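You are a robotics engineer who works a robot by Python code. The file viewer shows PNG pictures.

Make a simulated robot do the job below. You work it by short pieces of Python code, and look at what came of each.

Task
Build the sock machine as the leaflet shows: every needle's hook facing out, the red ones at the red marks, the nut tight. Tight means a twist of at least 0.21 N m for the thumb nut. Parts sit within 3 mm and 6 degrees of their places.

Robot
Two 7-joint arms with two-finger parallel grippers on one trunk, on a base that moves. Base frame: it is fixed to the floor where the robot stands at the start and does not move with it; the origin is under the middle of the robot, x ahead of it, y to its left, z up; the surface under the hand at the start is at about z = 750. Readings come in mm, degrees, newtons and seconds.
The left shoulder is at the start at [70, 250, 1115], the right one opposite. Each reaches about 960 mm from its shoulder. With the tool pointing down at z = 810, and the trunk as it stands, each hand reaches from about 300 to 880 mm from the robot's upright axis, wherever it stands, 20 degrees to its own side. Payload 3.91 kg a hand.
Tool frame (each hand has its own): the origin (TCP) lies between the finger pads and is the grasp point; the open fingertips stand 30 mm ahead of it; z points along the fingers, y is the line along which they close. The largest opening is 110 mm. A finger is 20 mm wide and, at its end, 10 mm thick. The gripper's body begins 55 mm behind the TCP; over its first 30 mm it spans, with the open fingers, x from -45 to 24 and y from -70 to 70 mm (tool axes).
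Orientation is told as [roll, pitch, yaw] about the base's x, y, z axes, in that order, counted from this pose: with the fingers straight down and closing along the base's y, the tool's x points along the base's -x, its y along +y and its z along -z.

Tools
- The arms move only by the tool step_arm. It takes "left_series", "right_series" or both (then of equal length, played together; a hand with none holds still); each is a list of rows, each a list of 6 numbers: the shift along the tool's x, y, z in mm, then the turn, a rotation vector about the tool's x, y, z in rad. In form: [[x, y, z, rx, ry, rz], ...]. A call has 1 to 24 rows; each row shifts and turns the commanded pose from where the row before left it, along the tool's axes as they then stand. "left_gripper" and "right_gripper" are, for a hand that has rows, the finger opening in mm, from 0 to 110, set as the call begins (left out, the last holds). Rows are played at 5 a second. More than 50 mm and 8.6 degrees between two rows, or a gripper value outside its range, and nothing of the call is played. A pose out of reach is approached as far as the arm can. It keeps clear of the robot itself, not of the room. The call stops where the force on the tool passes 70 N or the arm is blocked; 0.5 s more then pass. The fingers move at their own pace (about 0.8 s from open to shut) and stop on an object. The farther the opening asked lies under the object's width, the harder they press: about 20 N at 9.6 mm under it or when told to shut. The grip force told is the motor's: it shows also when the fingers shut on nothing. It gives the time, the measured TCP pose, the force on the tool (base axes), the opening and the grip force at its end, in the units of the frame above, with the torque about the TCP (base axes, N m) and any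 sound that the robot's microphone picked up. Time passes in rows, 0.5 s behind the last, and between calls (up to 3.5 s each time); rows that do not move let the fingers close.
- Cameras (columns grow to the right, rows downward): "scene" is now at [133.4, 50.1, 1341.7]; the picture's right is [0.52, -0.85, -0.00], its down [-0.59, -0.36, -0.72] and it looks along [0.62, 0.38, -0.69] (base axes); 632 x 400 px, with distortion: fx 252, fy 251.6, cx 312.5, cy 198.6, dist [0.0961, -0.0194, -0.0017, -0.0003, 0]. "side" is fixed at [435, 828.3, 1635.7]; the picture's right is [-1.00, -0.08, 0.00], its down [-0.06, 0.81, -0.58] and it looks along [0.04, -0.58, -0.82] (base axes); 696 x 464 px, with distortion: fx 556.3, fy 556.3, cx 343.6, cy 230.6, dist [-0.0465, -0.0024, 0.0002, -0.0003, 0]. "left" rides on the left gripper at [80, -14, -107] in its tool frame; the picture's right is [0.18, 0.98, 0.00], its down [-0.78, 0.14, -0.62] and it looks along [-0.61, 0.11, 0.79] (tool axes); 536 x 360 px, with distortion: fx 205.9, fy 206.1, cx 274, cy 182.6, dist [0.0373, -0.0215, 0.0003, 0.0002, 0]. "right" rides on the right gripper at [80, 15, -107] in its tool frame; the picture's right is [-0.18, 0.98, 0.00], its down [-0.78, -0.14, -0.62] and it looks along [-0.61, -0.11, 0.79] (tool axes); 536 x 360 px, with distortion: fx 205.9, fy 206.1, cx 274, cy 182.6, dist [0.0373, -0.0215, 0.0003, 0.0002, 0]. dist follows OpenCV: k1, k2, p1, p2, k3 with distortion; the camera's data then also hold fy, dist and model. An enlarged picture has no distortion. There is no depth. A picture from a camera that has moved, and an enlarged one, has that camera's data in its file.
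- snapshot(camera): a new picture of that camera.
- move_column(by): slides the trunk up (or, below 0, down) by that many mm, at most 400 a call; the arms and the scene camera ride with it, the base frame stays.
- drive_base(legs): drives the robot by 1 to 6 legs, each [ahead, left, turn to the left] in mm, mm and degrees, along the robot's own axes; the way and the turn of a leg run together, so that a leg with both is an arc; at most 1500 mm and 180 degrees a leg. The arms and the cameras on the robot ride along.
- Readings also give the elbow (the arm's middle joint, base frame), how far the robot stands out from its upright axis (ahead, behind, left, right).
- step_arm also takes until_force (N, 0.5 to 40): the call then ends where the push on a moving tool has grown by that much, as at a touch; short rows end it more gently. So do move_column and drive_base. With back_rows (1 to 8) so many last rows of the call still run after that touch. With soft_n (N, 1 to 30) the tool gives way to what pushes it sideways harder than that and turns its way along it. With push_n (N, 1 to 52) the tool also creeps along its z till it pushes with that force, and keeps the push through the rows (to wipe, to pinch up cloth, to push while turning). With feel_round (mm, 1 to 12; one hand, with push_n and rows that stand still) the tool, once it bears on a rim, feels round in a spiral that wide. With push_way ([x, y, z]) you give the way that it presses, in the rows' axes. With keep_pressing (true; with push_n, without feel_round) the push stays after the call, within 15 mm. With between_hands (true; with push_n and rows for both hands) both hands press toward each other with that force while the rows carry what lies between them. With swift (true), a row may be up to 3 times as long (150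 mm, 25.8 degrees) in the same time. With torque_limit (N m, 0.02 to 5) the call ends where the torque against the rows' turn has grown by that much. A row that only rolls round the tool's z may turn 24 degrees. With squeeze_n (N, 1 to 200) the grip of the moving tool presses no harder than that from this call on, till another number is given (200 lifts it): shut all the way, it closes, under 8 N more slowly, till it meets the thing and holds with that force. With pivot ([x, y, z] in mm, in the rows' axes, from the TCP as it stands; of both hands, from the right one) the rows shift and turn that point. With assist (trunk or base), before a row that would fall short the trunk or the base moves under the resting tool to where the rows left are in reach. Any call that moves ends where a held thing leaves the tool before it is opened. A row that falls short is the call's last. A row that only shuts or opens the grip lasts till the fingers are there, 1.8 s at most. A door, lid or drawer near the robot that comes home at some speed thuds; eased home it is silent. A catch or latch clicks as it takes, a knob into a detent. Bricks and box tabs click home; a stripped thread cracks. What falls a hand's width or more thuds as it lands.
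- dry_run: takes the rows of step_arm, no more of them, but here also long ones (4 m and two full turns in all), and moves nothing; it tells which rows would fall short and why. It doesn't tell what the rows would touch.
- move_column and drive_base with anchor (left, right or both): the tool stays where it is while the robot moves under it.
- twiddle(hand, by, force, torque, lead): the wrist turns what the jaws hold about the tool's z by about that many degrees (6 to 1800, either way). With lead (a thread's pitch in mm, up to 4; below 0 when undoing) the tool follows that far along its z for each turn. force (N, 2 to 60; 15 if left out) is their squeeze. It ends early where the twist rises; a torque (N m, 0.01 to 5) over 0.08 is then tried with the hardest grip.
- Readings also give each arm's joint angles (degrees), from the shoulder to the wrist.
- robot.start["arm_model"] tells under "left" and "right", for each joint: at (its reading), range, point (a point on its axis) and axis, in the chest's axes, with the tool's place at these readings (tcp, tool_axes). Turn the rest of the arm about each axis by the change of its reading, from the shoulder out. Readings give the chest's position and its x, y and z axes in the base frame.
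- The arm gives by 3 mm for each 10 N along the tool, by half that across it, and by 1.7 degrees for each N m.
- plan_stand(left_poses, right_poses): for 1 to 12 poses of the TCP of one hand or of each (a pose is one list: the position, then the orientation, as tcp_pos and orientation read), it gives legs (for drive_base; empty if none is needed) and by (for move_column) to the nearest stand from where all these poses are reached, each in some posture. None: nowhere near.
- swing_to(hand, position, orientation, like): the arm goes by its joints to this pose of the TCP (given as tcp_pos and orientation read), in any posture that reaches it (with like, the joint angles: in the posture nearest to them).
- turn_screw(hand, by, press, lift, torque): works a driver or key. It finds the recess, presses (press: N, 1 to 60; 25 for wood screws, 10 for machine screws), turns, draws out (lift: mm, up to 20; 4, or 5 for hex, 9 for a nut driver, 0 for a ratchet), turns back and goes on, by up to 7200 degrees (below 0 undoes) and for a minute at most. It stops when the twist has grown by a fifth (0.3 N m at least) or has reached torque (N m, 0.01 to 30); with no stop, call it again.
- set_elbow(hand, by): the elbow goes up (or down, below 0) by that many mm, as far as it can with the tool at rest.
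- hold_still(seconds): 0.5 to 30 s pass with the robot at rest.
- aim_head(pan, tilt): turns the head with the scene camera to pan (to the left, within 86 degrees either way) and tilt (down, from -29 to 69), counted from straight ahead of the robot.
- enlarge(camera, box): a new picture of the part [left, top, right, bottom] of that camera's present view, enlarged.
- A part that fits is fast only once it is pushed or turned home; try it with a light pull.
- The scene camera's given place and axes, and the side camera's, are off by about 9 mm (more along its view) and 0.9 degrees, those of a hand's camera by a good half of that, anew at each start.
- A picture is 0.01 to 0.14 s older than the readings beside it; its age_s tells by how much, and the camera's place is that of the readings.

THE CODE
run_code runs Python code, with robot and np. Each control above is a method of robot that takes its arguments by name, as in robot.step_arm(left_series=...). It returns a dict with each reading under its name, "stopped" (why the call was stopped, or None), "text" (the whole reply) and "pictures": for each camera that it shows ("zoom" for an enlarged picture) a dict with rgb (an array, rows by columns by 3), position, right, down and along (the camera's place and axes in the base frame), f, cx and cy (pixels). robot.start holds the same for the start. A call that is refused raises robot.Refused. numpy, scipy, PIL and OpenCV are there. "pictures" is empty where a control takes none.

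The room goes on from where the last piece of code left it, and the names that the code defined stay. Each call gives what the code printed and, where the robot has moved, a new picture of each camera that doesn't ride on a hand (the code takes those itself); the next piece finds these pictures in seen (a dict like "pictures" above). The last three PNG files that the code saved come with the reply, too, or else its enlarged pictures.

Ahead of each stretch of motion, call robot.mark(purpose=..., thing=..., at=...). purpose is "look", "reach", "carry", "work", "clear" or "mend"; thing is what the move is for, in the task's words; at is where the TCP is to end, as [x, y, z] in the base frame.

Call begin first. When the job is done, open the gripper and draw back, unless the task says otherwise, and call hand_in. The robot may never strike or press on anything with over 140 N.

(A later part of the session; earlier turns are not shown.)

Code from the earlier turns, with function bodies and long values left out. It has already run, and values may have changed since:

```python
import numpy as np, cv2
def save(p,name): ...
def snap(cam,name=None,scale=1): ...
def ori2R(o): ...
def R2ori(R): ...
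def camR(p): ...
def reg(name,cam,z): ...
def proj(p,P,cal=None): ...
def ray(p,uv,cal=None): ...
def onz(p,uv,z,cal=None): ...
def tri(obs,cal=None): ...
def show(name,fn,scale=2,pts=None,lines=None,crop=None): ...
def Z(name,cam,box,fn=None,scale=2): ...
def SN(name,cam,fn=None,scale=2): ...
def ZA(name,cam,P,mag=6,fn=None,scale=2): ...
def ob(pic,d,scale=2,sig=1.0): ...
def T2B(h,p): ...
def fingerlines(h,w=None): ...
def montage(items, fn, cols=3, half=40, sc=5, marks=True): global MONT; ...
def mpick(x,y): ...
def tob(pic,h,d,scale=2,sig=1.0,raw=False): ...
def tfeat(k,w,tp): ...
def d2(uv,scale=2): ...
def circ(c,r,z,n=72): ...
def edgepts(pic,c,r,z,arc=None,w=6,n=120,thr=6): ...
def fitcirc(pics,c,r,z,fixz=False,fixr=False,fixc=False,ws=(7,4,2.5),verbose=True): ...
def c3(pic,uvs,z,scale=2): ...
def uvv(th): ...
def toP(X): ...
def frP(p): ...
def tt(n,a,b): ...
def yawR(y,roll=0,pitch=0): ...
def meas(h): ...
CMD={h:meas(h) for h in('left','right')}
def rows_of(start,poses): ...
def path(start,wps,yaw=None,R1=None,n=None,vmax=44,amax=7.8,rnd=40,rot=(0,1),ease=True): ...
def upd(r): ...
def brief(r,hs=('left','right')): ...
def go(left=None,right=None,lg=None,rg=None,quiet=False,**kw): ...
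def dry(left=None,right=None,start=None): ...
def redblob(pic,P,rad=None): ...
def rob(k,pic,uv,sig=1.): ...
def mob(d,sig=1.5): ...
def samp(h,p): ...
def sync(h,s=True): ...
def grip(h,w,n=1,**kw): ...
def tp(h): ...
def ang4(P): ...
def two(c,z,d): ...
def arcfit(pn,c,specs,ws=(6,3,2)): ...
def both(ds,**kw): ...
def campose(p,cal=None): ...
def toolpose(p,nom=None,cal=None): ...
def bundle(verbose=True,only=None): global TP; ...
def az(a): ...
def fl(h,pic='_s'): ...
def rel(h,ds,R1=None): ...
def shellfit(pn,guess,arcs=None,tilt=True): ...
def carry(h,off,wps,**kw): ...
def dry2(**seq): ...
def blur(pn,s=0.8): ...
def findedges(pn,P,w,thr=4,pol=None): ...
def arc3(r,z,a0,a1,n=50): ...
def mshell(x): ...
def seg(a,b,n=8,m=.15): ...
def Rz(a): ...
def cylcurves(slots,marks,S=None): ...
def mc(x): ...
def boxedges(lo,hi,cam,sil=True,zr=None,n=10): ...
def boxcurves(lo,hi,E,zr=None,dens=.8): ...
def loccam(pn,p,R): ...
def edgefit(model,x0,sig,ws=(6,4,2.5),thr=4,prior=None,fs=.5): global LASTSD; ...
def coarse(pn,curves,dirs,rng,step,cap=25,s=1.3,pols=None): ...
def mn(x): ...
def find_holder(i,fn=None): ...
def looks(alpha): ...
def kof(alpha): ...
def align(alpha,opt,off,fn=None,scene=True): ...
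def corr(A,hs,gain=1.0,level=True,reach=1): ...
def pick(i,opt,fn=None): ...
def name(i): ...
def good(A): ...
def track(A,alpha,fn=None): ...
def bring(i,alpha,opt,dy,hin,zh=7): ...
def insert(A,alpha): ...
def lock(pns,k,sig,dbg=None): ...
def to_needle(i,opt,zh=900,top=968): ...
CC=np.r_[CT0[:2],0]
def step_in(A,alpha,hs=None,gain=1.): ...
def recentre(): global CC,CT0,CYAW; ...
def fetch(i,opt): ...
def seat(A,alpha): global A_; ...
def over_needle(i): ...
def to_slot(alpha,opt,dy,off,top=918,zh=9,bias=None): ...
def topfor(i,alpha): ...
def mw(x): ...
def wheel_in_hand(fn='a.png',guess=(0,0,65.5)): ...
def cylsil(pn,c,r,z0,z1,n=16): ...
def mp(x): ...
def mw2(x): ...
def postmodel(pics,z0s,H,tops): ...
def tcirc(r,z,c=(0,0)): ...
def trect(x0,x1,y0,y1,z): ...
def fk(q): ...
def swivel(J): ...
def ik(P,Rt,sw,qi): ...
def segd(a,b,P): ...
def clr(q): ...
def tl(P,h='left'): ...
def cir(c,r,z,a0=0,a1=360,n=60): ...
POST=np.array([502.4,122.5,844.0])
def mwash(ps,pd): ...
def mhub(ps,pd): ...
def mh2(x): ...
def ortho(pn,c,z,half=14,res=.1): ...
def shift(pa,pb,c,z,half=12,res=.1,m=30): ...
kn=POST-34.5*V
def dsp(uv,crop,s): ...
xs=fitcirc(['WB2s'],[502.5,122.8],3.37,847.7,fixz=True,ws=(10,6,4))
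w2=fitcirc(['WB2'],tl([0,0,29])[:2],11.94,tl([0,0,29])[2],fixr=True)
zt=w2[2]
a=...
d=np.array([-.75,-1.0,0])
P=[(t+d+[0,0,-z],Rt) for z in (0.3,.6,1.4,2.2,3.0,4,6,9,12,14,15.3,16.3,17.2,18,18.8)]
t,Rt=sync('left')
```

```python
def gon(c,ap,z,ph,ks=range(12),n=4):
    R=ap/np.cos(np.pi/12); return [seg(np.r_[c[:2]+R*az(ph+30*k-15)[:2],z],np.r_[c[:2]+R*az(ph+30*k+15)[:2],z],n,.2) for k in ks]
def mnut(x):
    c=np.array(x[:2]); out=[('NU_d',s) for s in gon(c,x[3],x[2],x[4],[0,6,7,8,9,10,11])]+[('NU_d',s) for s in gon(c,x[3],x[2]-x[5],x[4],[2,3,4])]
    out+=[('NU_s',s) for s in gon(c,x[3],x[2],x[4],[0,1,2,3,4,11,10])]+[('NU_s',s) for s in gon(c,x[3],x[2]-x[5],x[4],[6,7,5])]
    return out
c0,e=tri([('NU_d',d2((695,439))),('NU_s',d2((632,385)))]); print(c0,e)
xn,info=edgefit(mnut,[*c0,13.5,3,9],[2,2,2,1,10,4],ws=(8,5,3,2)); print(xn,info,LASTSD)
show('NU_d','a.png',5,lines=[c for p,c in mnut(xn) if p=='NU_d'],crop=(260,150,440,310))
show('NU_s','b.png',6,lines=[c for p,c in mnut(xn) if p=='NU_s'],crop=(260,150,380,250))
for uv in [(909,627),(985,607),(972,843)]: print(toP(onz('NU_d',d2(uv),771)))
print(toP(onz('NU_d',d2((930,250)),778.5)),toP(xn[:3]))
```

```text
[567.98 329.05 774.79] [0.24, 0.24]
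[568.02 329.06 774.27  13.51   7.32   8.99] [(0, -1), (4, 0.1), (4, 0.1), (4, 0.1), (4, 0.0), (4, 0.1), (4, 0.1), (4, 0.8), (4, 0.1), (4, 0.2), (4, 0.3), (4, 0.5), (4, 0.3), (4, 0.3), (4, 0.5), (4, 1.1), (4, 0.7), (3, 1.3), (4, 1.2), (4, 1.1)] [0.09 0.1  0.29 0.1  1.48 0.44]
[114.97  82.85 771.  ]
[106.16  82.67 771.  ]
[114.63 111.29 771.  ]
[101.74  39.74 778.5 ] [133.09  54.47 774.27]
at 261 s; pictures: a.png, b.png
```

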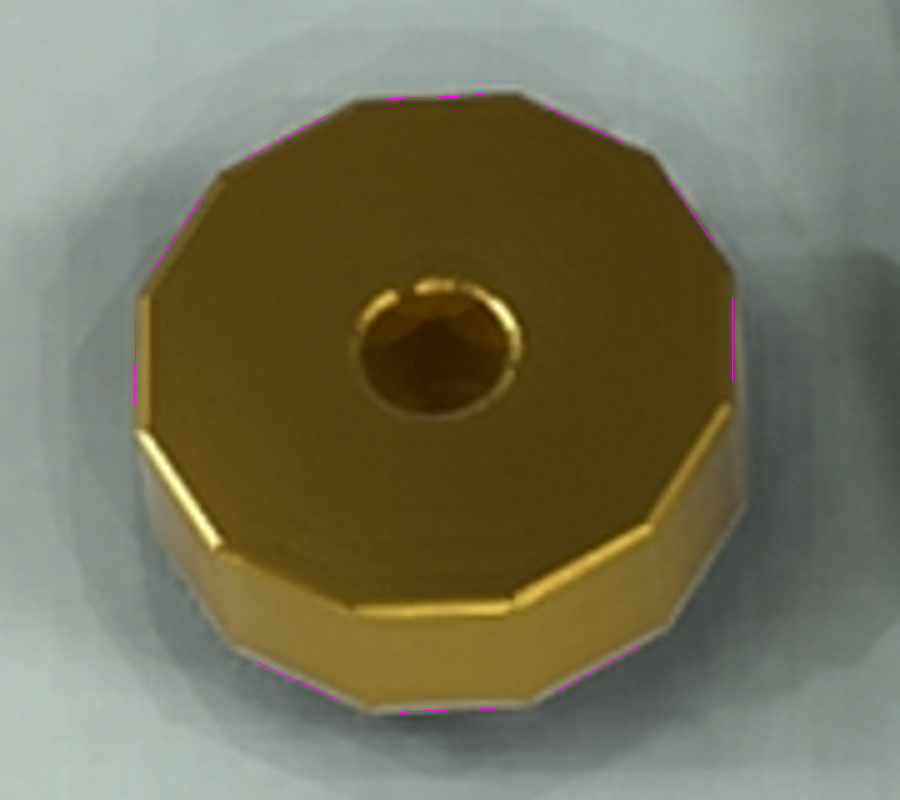

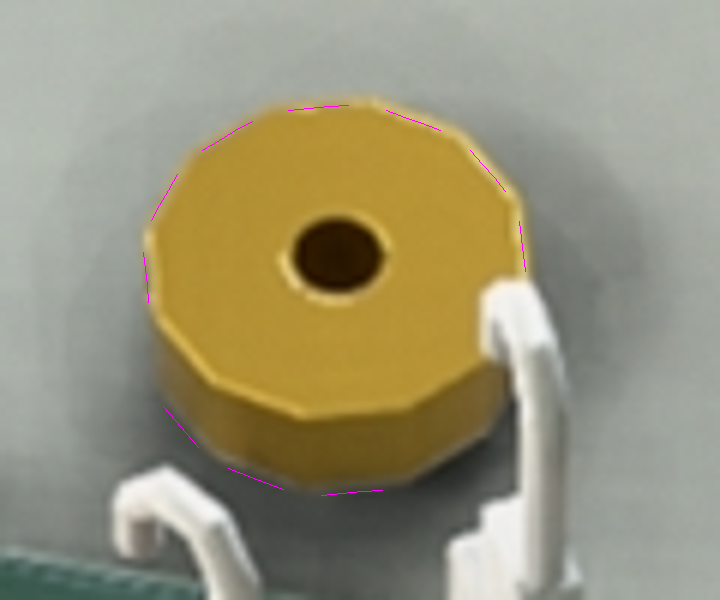

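```python
NUT=np.array([568.0,329.05,774.5])
t,Rt=CMD['left']
P=[CMD['left']]+path(CMD['left'],[t+[0,0,42],[562,165,902],[588,270,902],[NUT[0],NUT[1],890],[NUT[0],NUT[1],813]],R1=yawR(-5),rnd=[14,40,40,30],rot=(.1,.7),vmax=38)
def needleclr(P,w=38):
    out=[]
    for p,R in P:
        pts=[[x,y,z] for x in(-10,10) for y in(-w/2-13,w/2+13) for z in(30,0,-30)]+[[x,y,-55] for x in(-24,0,24) for y in (-56,-28,0,28,56)]+[[-45,y,-55] for y in(-22,22)]+[[x,y,z] for x,z in((68,-114),(88,-98),(104,-114)) for y in(-28,-2)]
        Q=p+np.array(pts,float)@R.T; rr=np.linalg.norm(Q[:,:2]-CC[:2],axis=1)
        out.append(round(np.min(np.hypot(np.maximum(rr-55,0),np.maximum(Q[:,2]-910,0)))))
    return out
print(len(P),dry2(left=P),needleclr(P))
robot.mark(purpose='clear',thing='grey washer',at=[503,122,900])
robot.mark(purpose='reach',thing='brass thumb nut',at=[568,329,796])
r=go(left=P+[P[-1]],lg=37)
t,Rt=sync('left'); print(t,R2ori(Rt))
ZA('NU1','left',NUT,3,'a.png',2.4); ZA('WC_s','scene',POST+[0,0,-8],12,'b.png'); ZA('WC_d','side',POST+[0,0,-8],12,'c.png')
```

```text
12 every row is in reach [6, 24, 25, 24, 30, 42, 57, 54, 46, 33, 27, 24]
t 264.7
 l p [569.4, 329.4, 811.2] o [-0.2, 0.0, -5.0] F [-0.3, -0.6, 1.0] T [0.0, -0.02, 0.01] w 36.5 g 0.0 cmd-err [ 1.4   0.35 -1.8 ] j [84, 48, -122, 91, 84, -53, 42] elb [348, 535, 1229]
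 left joints allow a turn about the tool's z of: [210.0, -130.0]
[568.54 328.43 811.22] [-0.33 -0.01 -4.92]
at 265 s; pictures: scene, side, a.png, b.png, c.png
```

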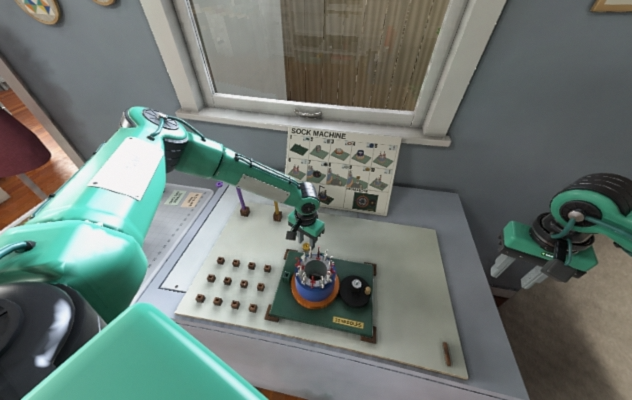

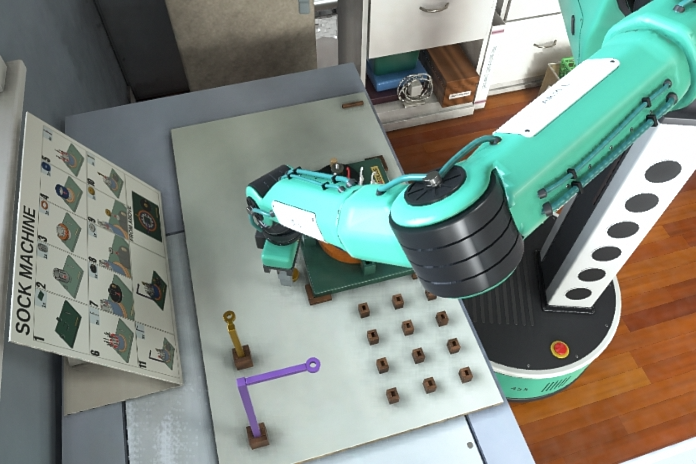

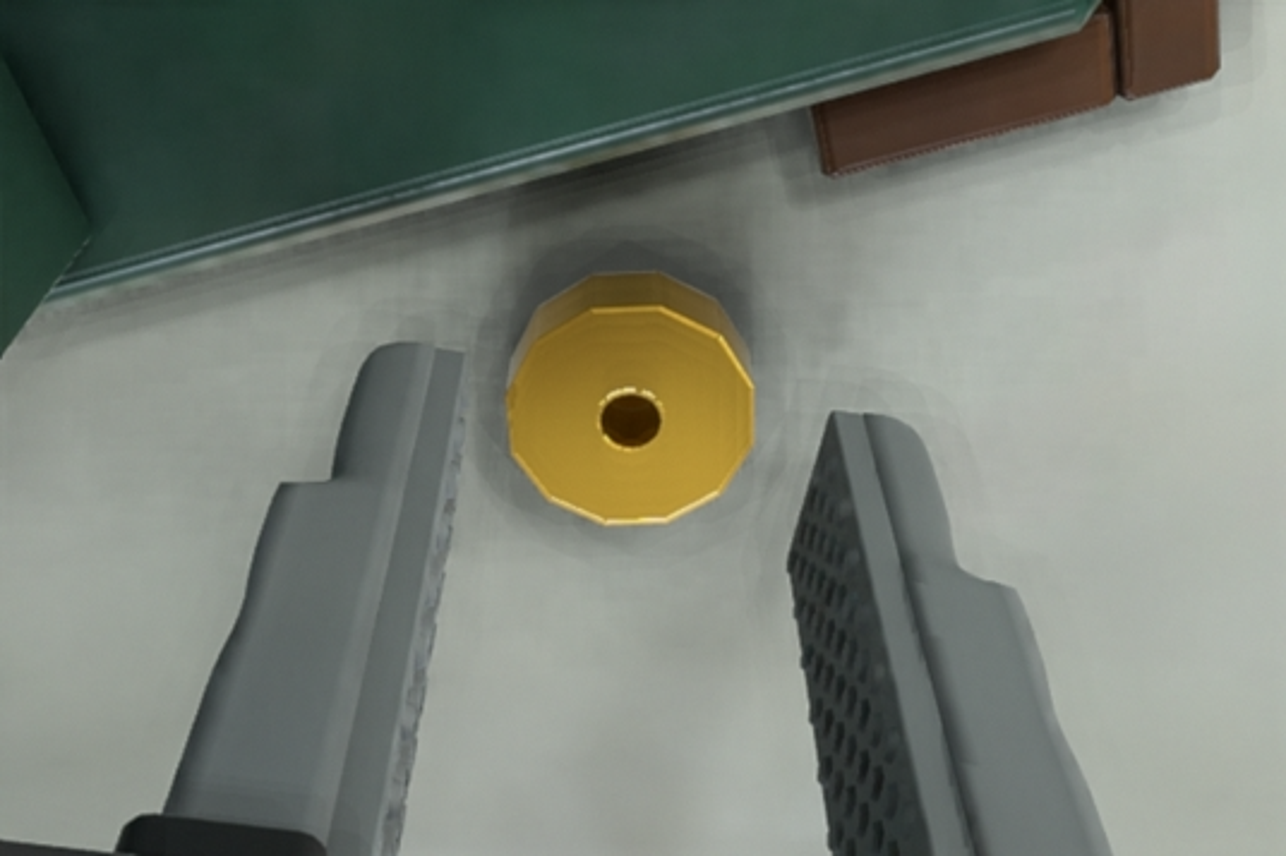

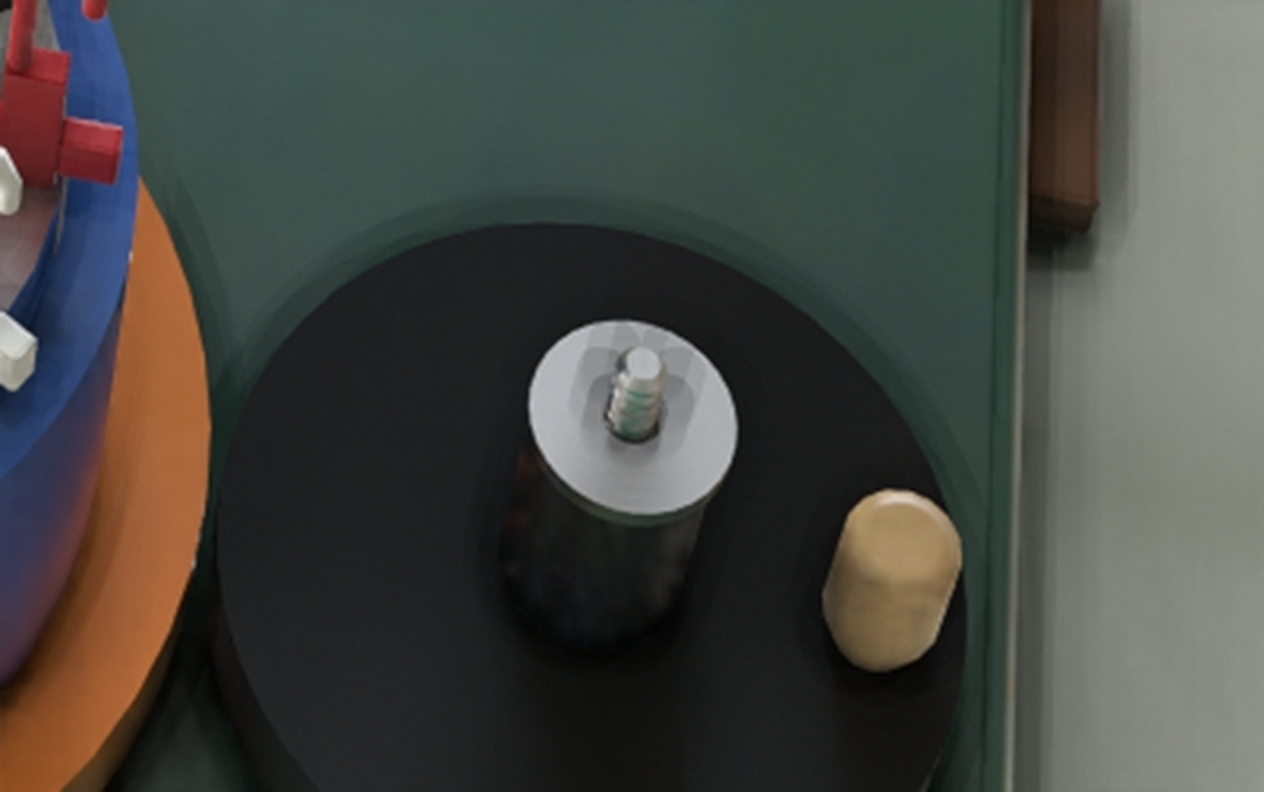

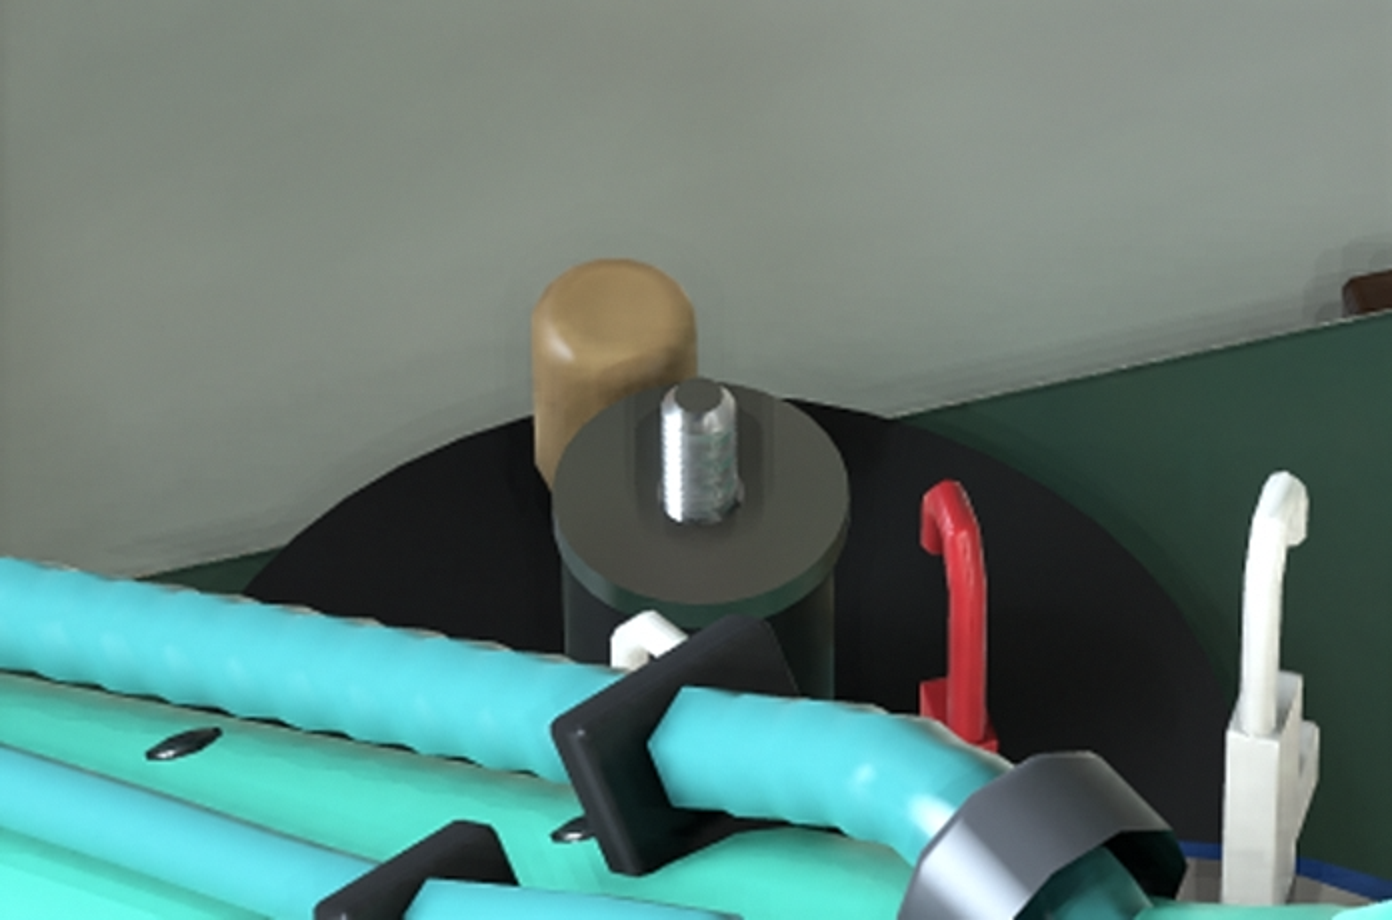

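```python
def nutfit(pn,c0,ph0,ks=range(12),ws=(6,4,2.5),verbose=True):
    m=lambda x:[(pn,s) for s in gon(np.array(x[:2]),13.5,x[2],x[3],ks)]
    x,info=edgefit(m,[*c0,ph0],[3,3,3,10],ws=ws)
    if verbose: print(x,info,LASTSD)
    return x,[c for p,c in m(x)]
x,L=nutfit('NU1',NUT,7.3); nt=Rt.T@(x[:3]-t); print('nut in tool',nt, 'at z 774.5:',Rt.T@(onz('NU1',proj('NU1',x[:3]),774.5)-t))
show('NU1','a.png',5,lines=L,crop=(190,100,340,240))
```

```text
[567.57 327.48 773.96   7.57] [(4, 0.2), (2, 1.3), (4, 0.1), (4, 0.3), (4, 0.5), (4, 0.1), (4, 0.1), (4, 0.5), (4, 0.4), (4, 0.2), (4, 0.1), (4, 0.0)] [0.28 0.07 0.5  1.66]
nut in tool [ 0.9  -0.82 37.26] at z 774.5: [ 1.19 -0.87 36.73]
at 265 s; pictures: a.png
```

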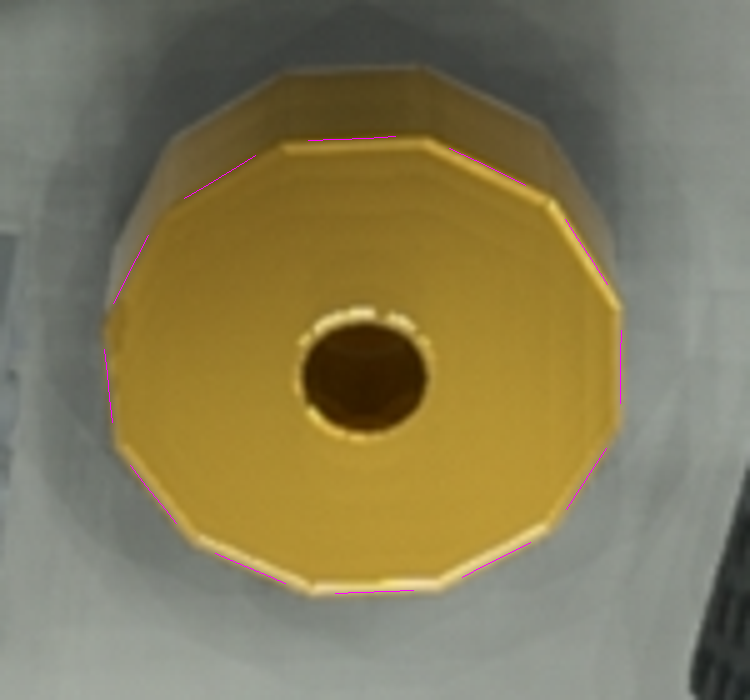

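```python
P=rel('left',[[1,-.85,9],[1,-.85,15],[1,-.85,17]])
r=go(left=P,until_force=5)
r=go(left=[CMD['left']]*3,lg=0,squeeze_n=20)
t,Rt=sync('left')
ZA('NU2','left',tl([0,0,20]),5)
x,L=nutfit('NU2',tl([0,0,20]),7.3,ks=[11,0,1,5,6,7,4,10]); NT=Rt.T@(x[:3]-t); print('nut in tool',NT)
show('NU2','a.png',2.4,lines=L)
```

```text
t 265.8
 l p [570.1, 328.2, 795.2] o [-0.2, 0.1, -5.0] F [-0.1, -0.5, -0.3] T [-0.01, -0.03, 0.01] w 36.5 g 0.0 cmd-err [2.63 0.63 0.97] j [82, 47, -122, 90, 83, -52, 42] elb [351, 530, 1215]
 left joints allow a turn about the tool's z of: [210.0, -130.0]
t 266.8
 l p [570.3, 328.3, 795.3] o [-0.2, 0.1, -5.0] F [0.1, 0.1, 1.1] T [0.04, -0.01, 0.0] w 25.2 g 19.8 cmd-err [2.83 0.73 1.07] j [82, 47, -122, 90, 83, -52, 42] elb [351, 530, 1215]
 left_mean force: [-0.04, 0.18, 0.66]
 right_mean force: [-0.12, -0.17, 0.03]
 left joints allow a turn about the tool's z of: [210.0, -130.0]
[567.21 328.56 773.41   2.27] [(4, 0.2), (4, 0.2), (4, 0.7), (4, 0.5), (4, 0.2), (4, 0.3), (4, 0.1), (4, 0.3)] [0.2  0.06 0.33 1.23]
nut in tool [ 0.29  0.18 20.92]
at 267 s; pictures: scene, side, a.png
```

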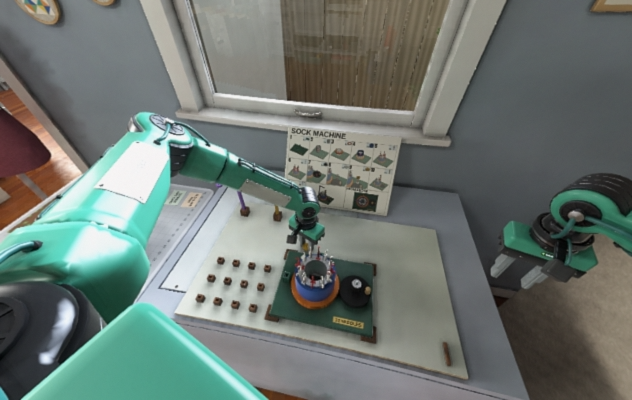

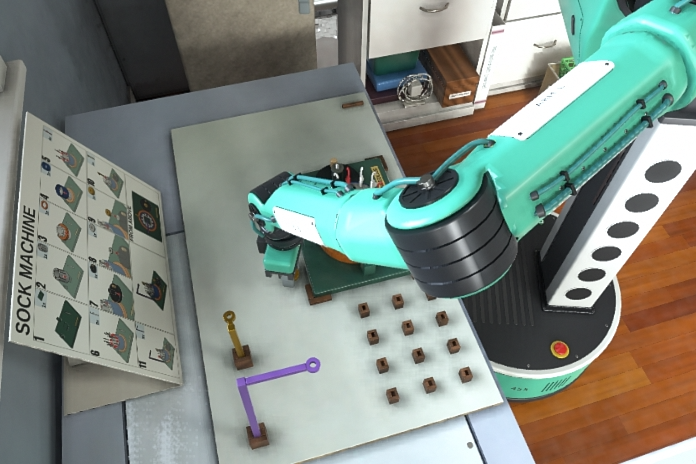

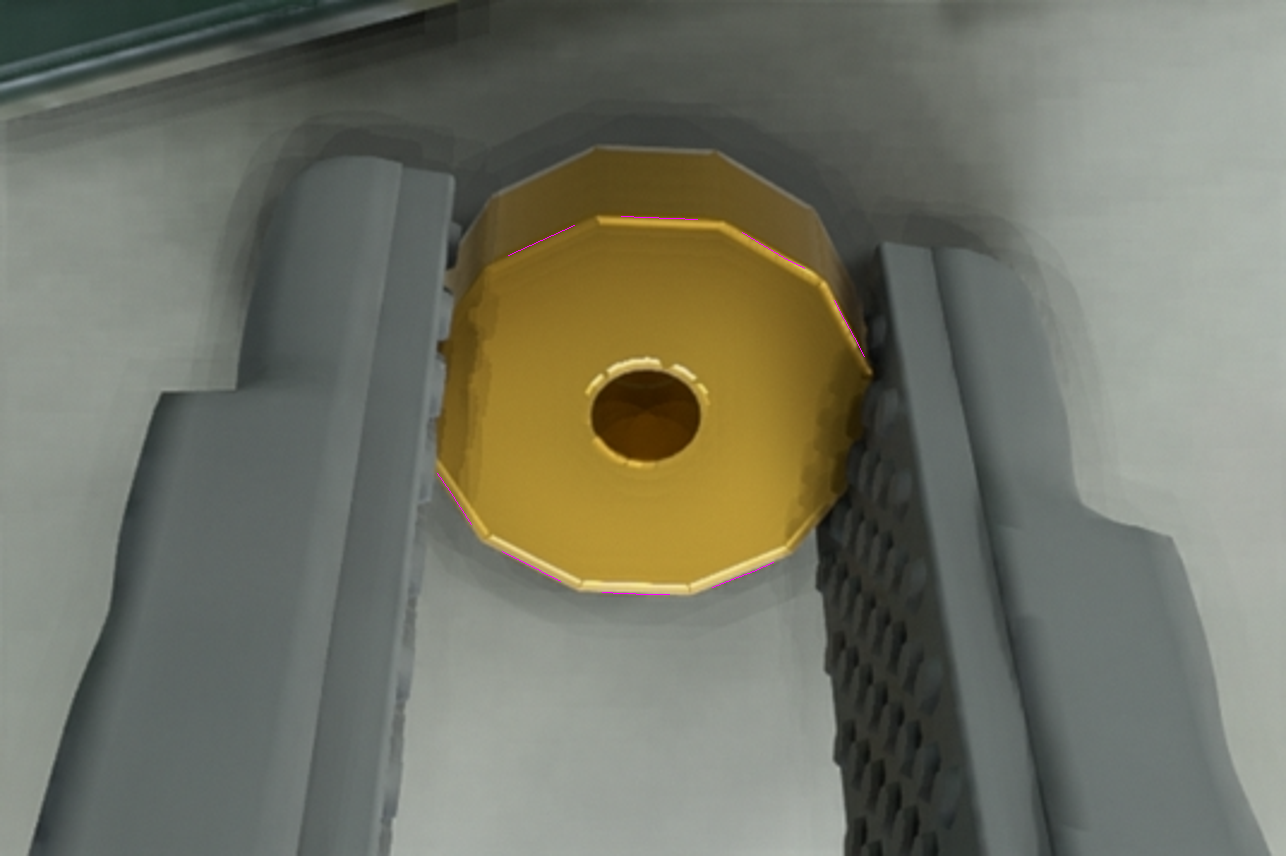

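```python
wsh=fitcirc(['WC_s','WC_d'],POST[:2],12,831.5,ws=(6,4,2.5)); 
stp,e=tri([('WC_s',d2((643,363))),('WC_d',d2((699,396)))]); print('stud',stp,e)
t,Rt=CMD['left']; CMD['left']=(np.array([568.3,329.1,795.2]),Rt); t=CMD['left'][0]
P=[(t+[0,0,5],Rt)]+path((t+[0,0,5],Rt),[t+[0,0,100],[588,265,905],[560,165,905],[POST[0],POST[1],905],[POST[0],POST[1],884]],R1=yawR(35.4),rnd=[30,40,40,12],rot=(.3,.9),vmax=36)
print(len(P),dry2(left=P),needleclr(P,26))
robot.mark(purpose='carry',thing='brass thumb nut',at=[502.4,122.5,877])
r=go(left=P+[P[-1]]*3)
t,Rt=sync('left'); print(t,R2ori(Rt))
ZA('NB1','left',tl([0,0,32]),4,'a.png',2.4); ZA('NB1s','scene',POST+[0,0,5],12,'b.png'); ZA('NB1d','side',POST+[0,0,5],12,'c.png')
```

```text
circle c [502.57 122.11] z 832.05 r 12.03 med 0.08 n 213
stud [502.41 122.56 844.02] [0.26, 0.26]
12 every row is in reach [24, 25, 34, 46, 57, 58, 45, 33, 29, 31, 33, 29]
t 270.0
 l p [502.9, 119.3, 882.4] o [0.1, -0.2, 35.4] F [-0.3, 1.0, -0.3] T [0.03, -0.01, 0.02] w 25.2 g 20.1 cmd-err [ 0.5 -3.2 -1.6] j [88, 31, -118, 108, 79, -63, 116] elb [423, 439, 1245]
 left_mean force: [0.17, -0.09, -0.49]
 right_mean force: [-0.11, -0.25, 0.24]
 left joints allow a turn about the tool's z of: [290.0, -60.0]
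[501.25 119.45 881.91] [-0.05 -0.09 35.46]
at 270 s; pictures: scene, side, a.png, b.png, c.png
```

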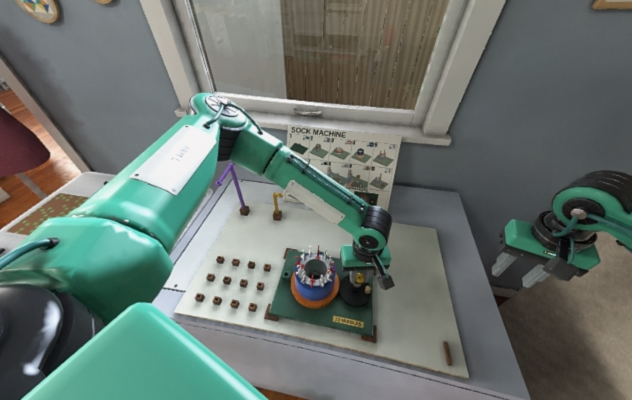

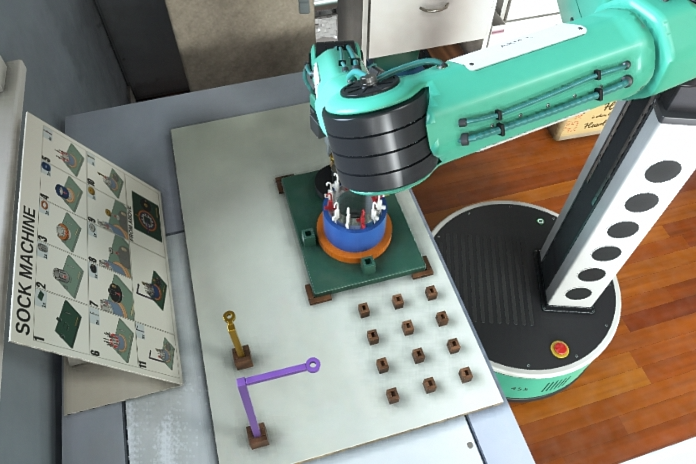

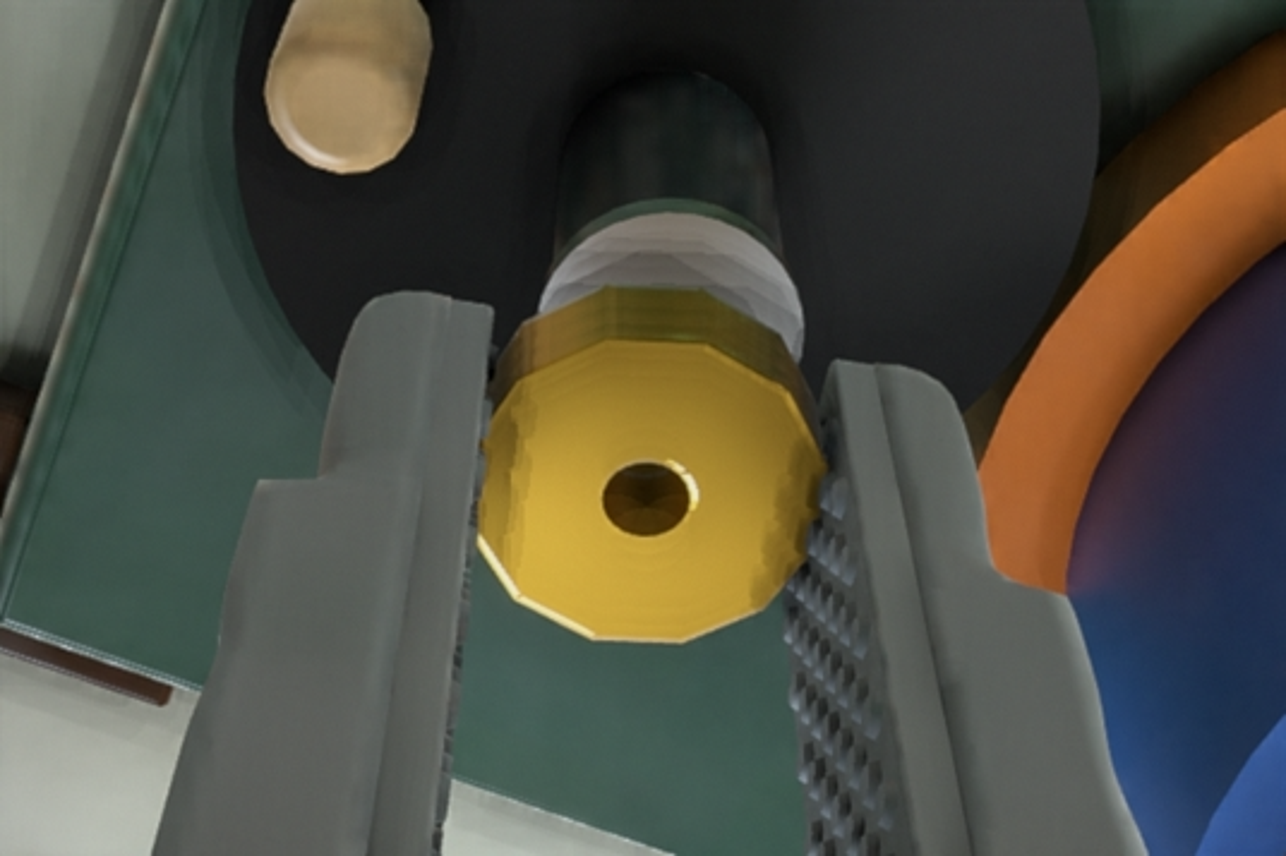

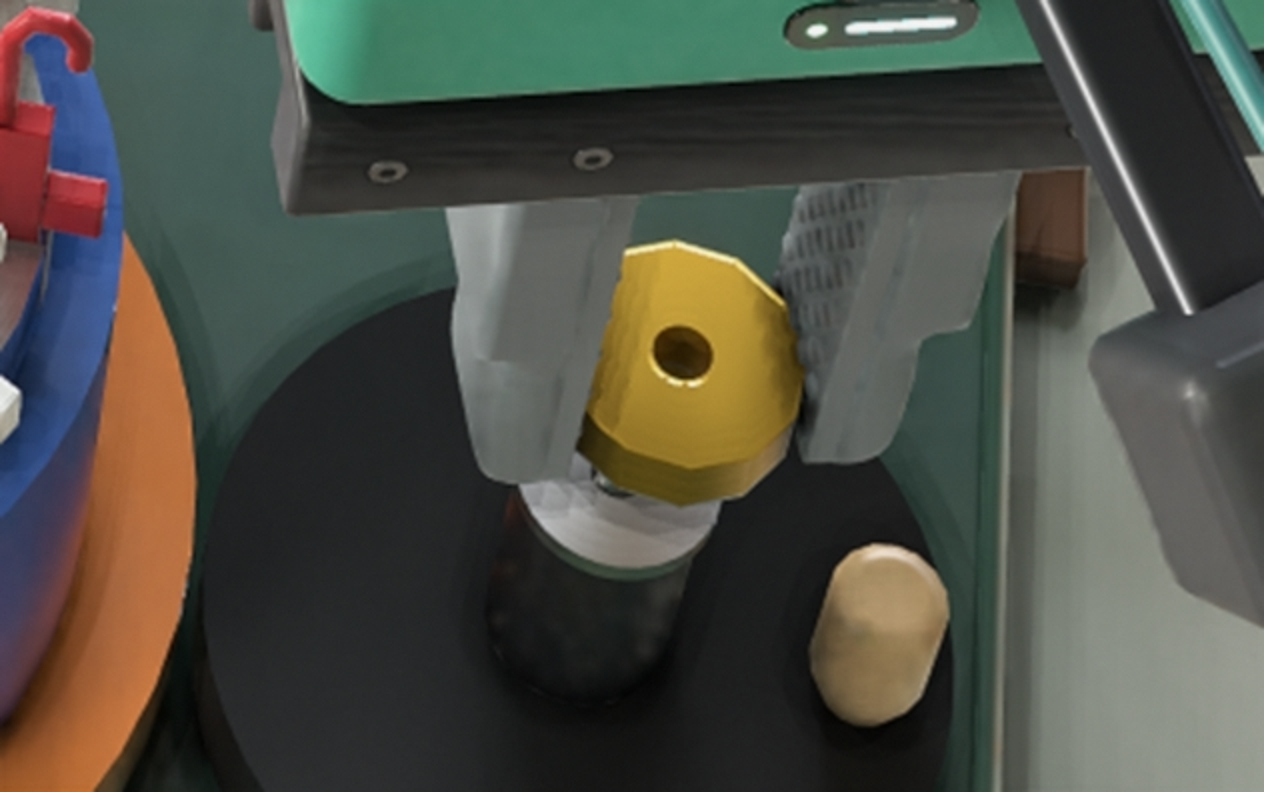

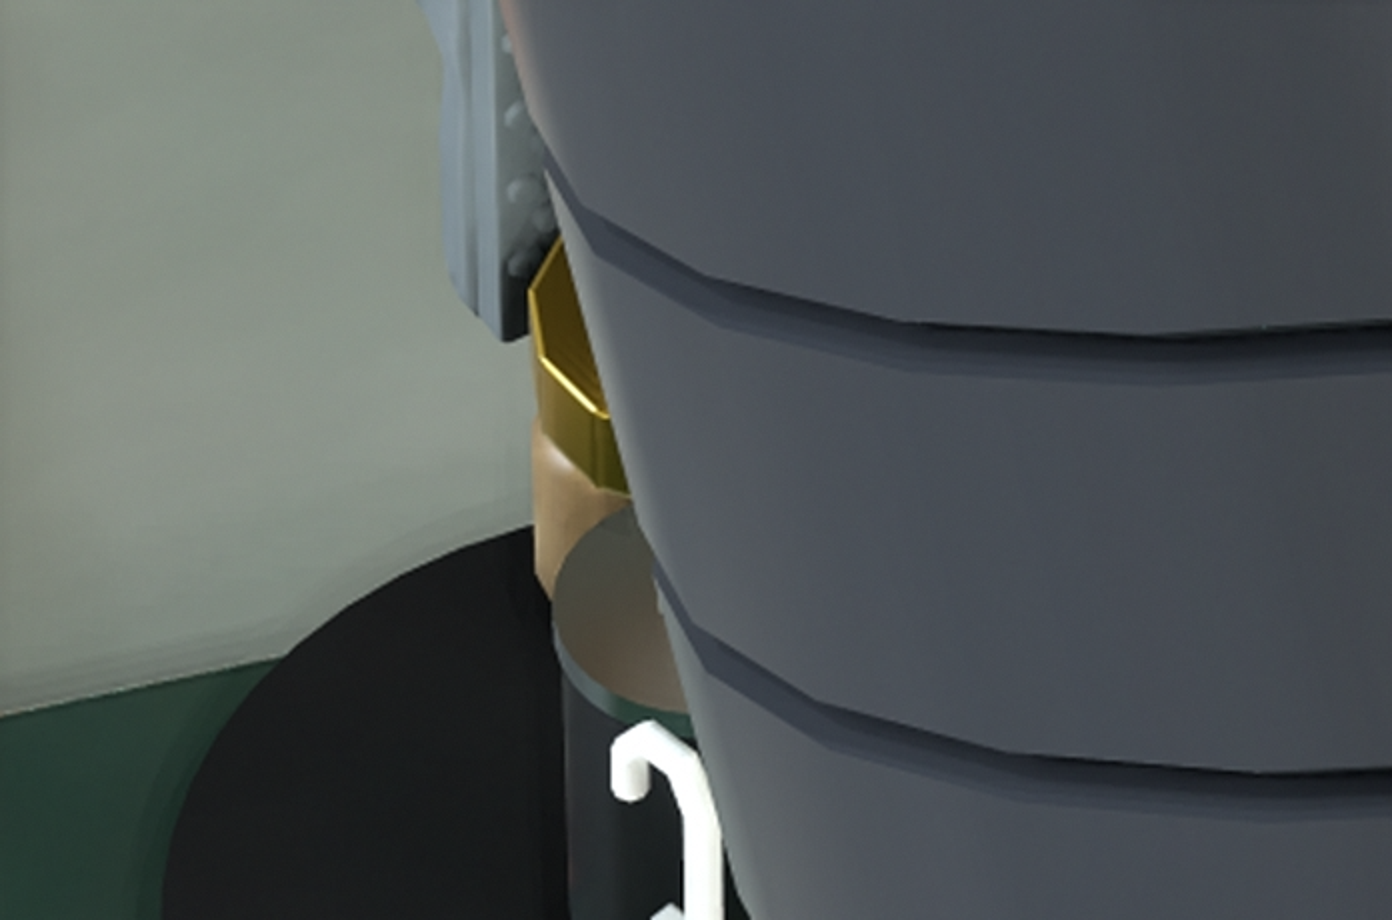

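```python
WSH=wsh[:3].copy()
def nutoff(nm,side=True,hand=True,draw=True,ph0=None,x0=None):
    t,Rt=CMD['left']; yw=R2ori(Rt)[2]; c0=t+Rt@NT; ph=yw+7.3 if ph0 is None else ph0
    def ksel(a0,a1,ph): return [k for k in range(-12,24) if a0<=ph+30*k<=a1]
    def m(x):
        c=np.array(x[:3]); ds=np.array([x[4],x[5],0]); dh=np.array(x[6:9]); out=[]
        out+=[(nm+'s',s+ds) for s in gon(c,13.5,c[2],x[3],ksel(yw-60,yw+40,ph))]+[(nm+'s',s+ds) for s in gon(c,13.5,c[2]-9.2,x[3],ksel(yw+135,yw+230,ph))]
        out+=[(nm+'s',cir(c,3.05,c[2],0,340,18)+ds),(nm+'s',cir(WSH,12,WSH[2],140,245,24)+ds)]
        if side:
            out+=[(nm+'d',s) for s in gon(c,13.5,c[2],x[3],ksel(-25,20,ph))]+[(nm+'d',s) for s in gon(c,13.5,c[2]-9.2,x[3],ksel(30,55,ph))]
        if hand:
            out+=[(nm,s+dh) for s in gon(c,13.5,c[2],x[3],ksel(yw-40,yw+45,ph)+ksel(yw+140,yw+230,ph))]+[(nm,cir(c,3.05,c[2],0,340,18)+dh),(nm,cir(WSH,12,WSH[2],yw+135,yw+245,30)+dh)]
        return out
    x,info=edgefit(m,[*(c0 if x0 is None else x0),ph,0,0,0,0,0],[3,3,3,8,.4,.4,2,2,2],ws=(16,10,6,4,2.5)); print(x,LASTSD); print(info)
    if draw:
        for sfx,fn,s in (('','a.png',2.4),('s','b.png',2),('d','c.png',2)):
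            L=[c for p,c in m(x) if p==nm+sfx]
            if L: show(nm+sfx,fn,s,lines=L)
    return x
POST=np.array([502.4,122.55,844.0])
x=nutoff('NB1'); print('stud - nut',POST-x[:3])
```

```text
[502.13 118.48 863.27  42.78   0.18   0.01  -1.14   0.88  -2.19] [0.07 0.08 0.11 1.17 0.06 0.08 0.14 0.14 0.39]
[(4, 0.1), (4, 0.1), (4, 0.1), (0, -1), (4, 1.7), (4, 1.1), (4, 0.1), (18, 1.1), (24, 0.1), (4, 1.9), (3, 1.2), (4, 0.2), (4, 0.1), (4, 0.0), (4, 0.2), (4, 0.1), (4, 0.1), (4, 0.2), (18, 1.3), (30, 0.1)]
stud - nut [  0.27   4.07 -19.27]
at 270 s; pictures: a.png, b.png, c.png
```

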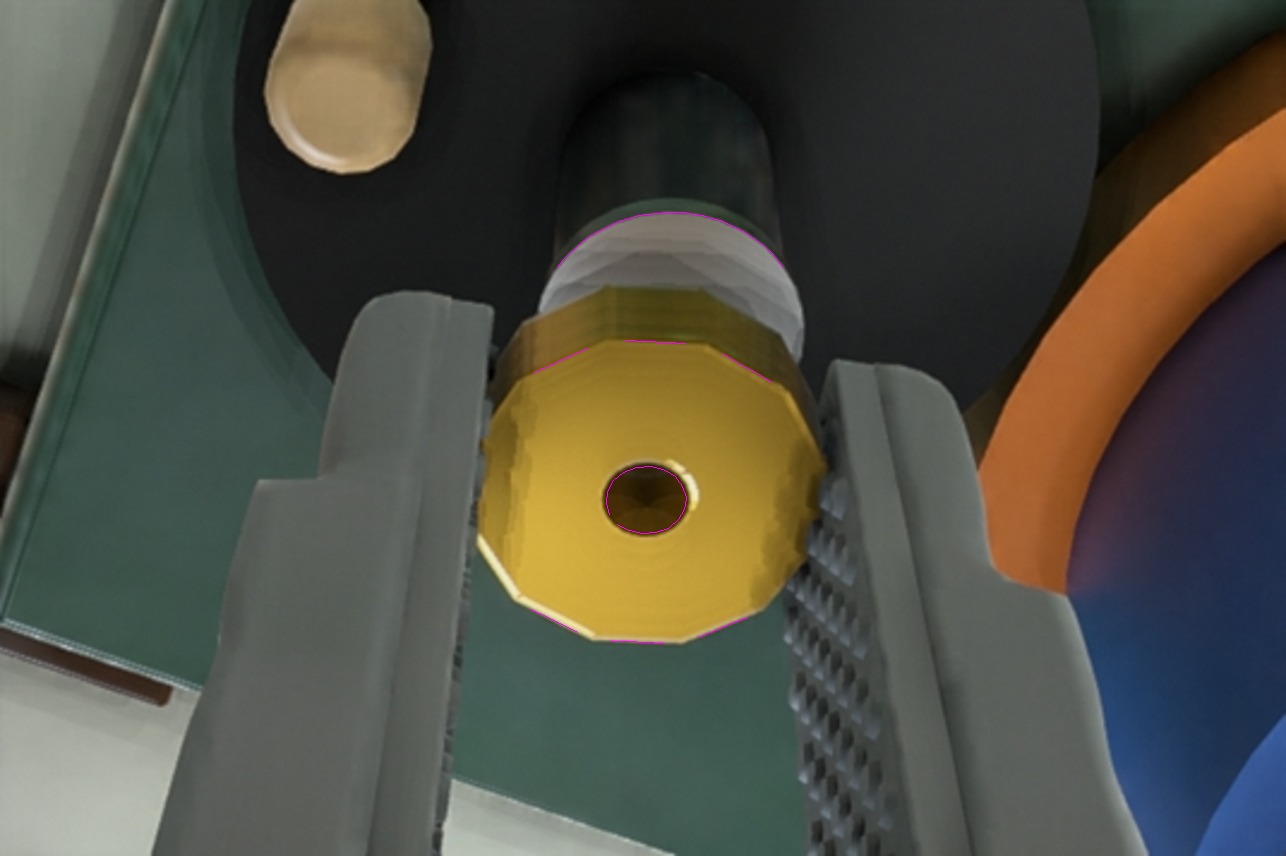

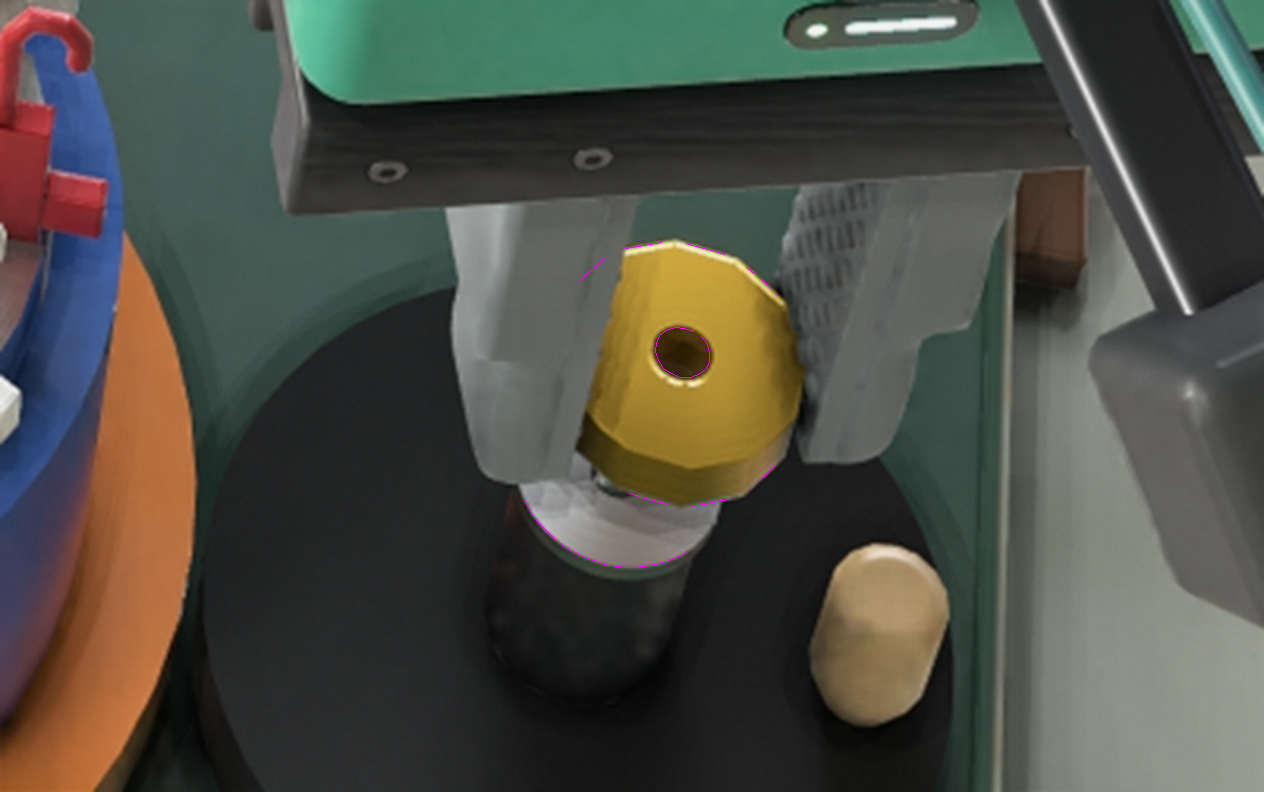

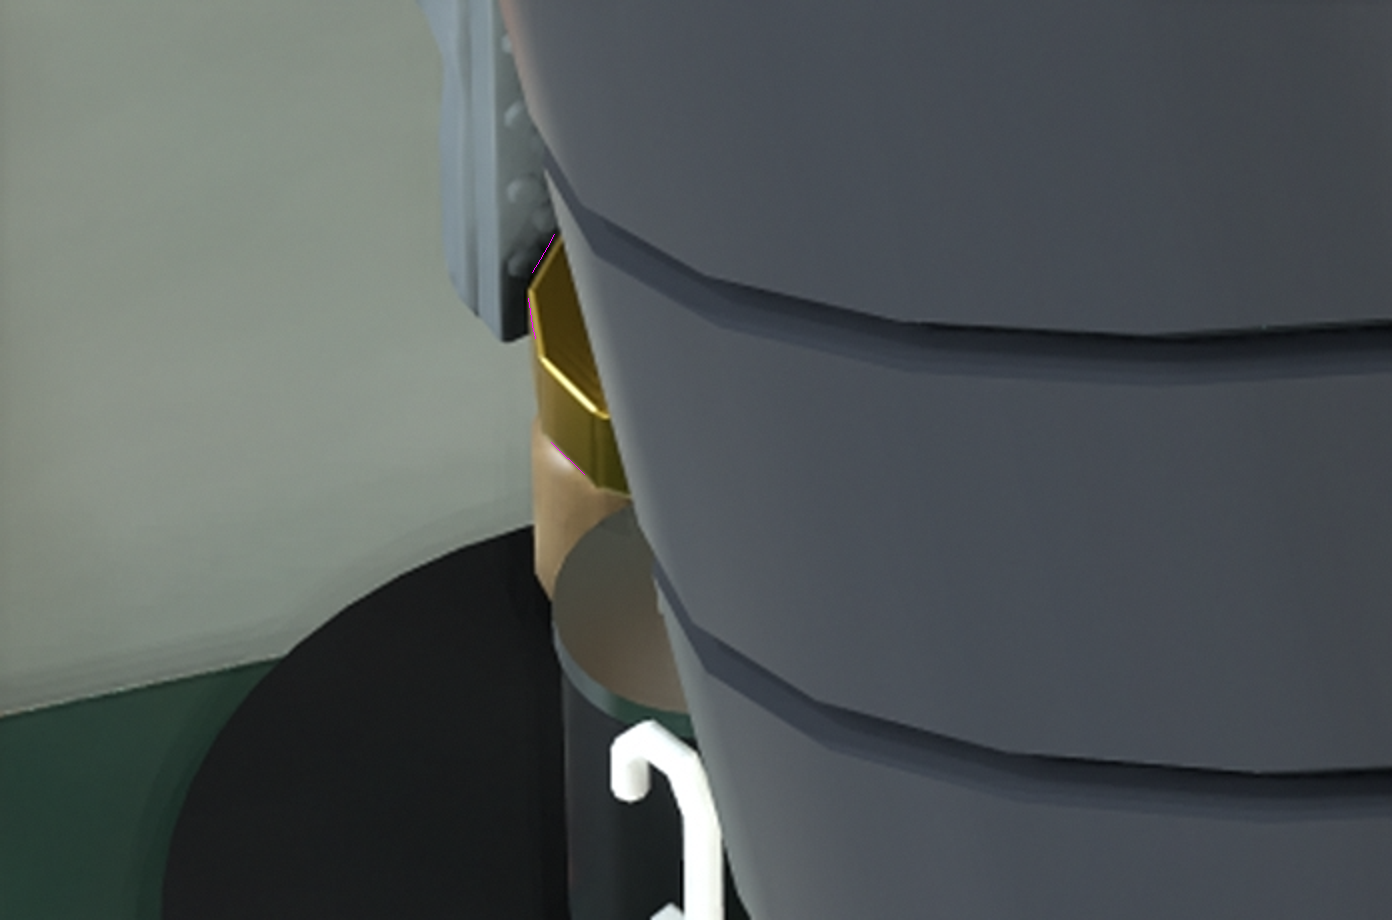

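```python
t,Rt=CMD['left']; d=np.array([.27,4.0,-4.0])
r=go(left=[(t+d*[.8,.8,.4],Rt),(t+d,Rt),(t+d,Rt)])
t,Rt=sync('left')
ZA('NB2','left',tl([0,0,32]),4); ZA('NB2s','scene',POST+[0,0,5],12); ZA('NB2d','side',POST+[0,0,5],12)
x=nutoff('NB2',x0=x[:3]+d); print('stud - nut',POST-x[:3])
```

```text
t 271.1
 l p [503.5, 122.3, 878.9] o [0.0, -0.2, 35.4] F [0.6, 0.4, 0.0] T [0.01, -0.03, -0.01] w 25.2 g 20.3 cmd-err [ 1.98 -1.15  0.99] j [88, 31, -119, 108, 78, -62, 116] elb [420, 443, 1247]
 left joints allow a turn about the tool's z of: [280.0, -60.0]
[502.92 122.92 859.11  42.77   0.13   0.    -1.27  -0.01  -1.9 ] [0.07 0.08 0.11 1.22 0.06 0.08 0.14 0.13 0.39]
[(4, 0.1), (4, 0.2), (4, 0.1), (1, 1.2), (4, 1.7), (4, 1.8), (4, 0.5), (18, 1.2), (24, 0.1), (4, 1.9), (2, 0.8), (4, 0.0), (4, 0.1), (4, 0.0), (4, 0.1), (4, 0.1), (4, 0.1), (4, 0.1), (18, 1.4), (30, 0.1)]
stud - nut [ -0.52  -0.37 -15.11]
at 271 s; pictures: scene, side, a.png, b.png, c.png
```

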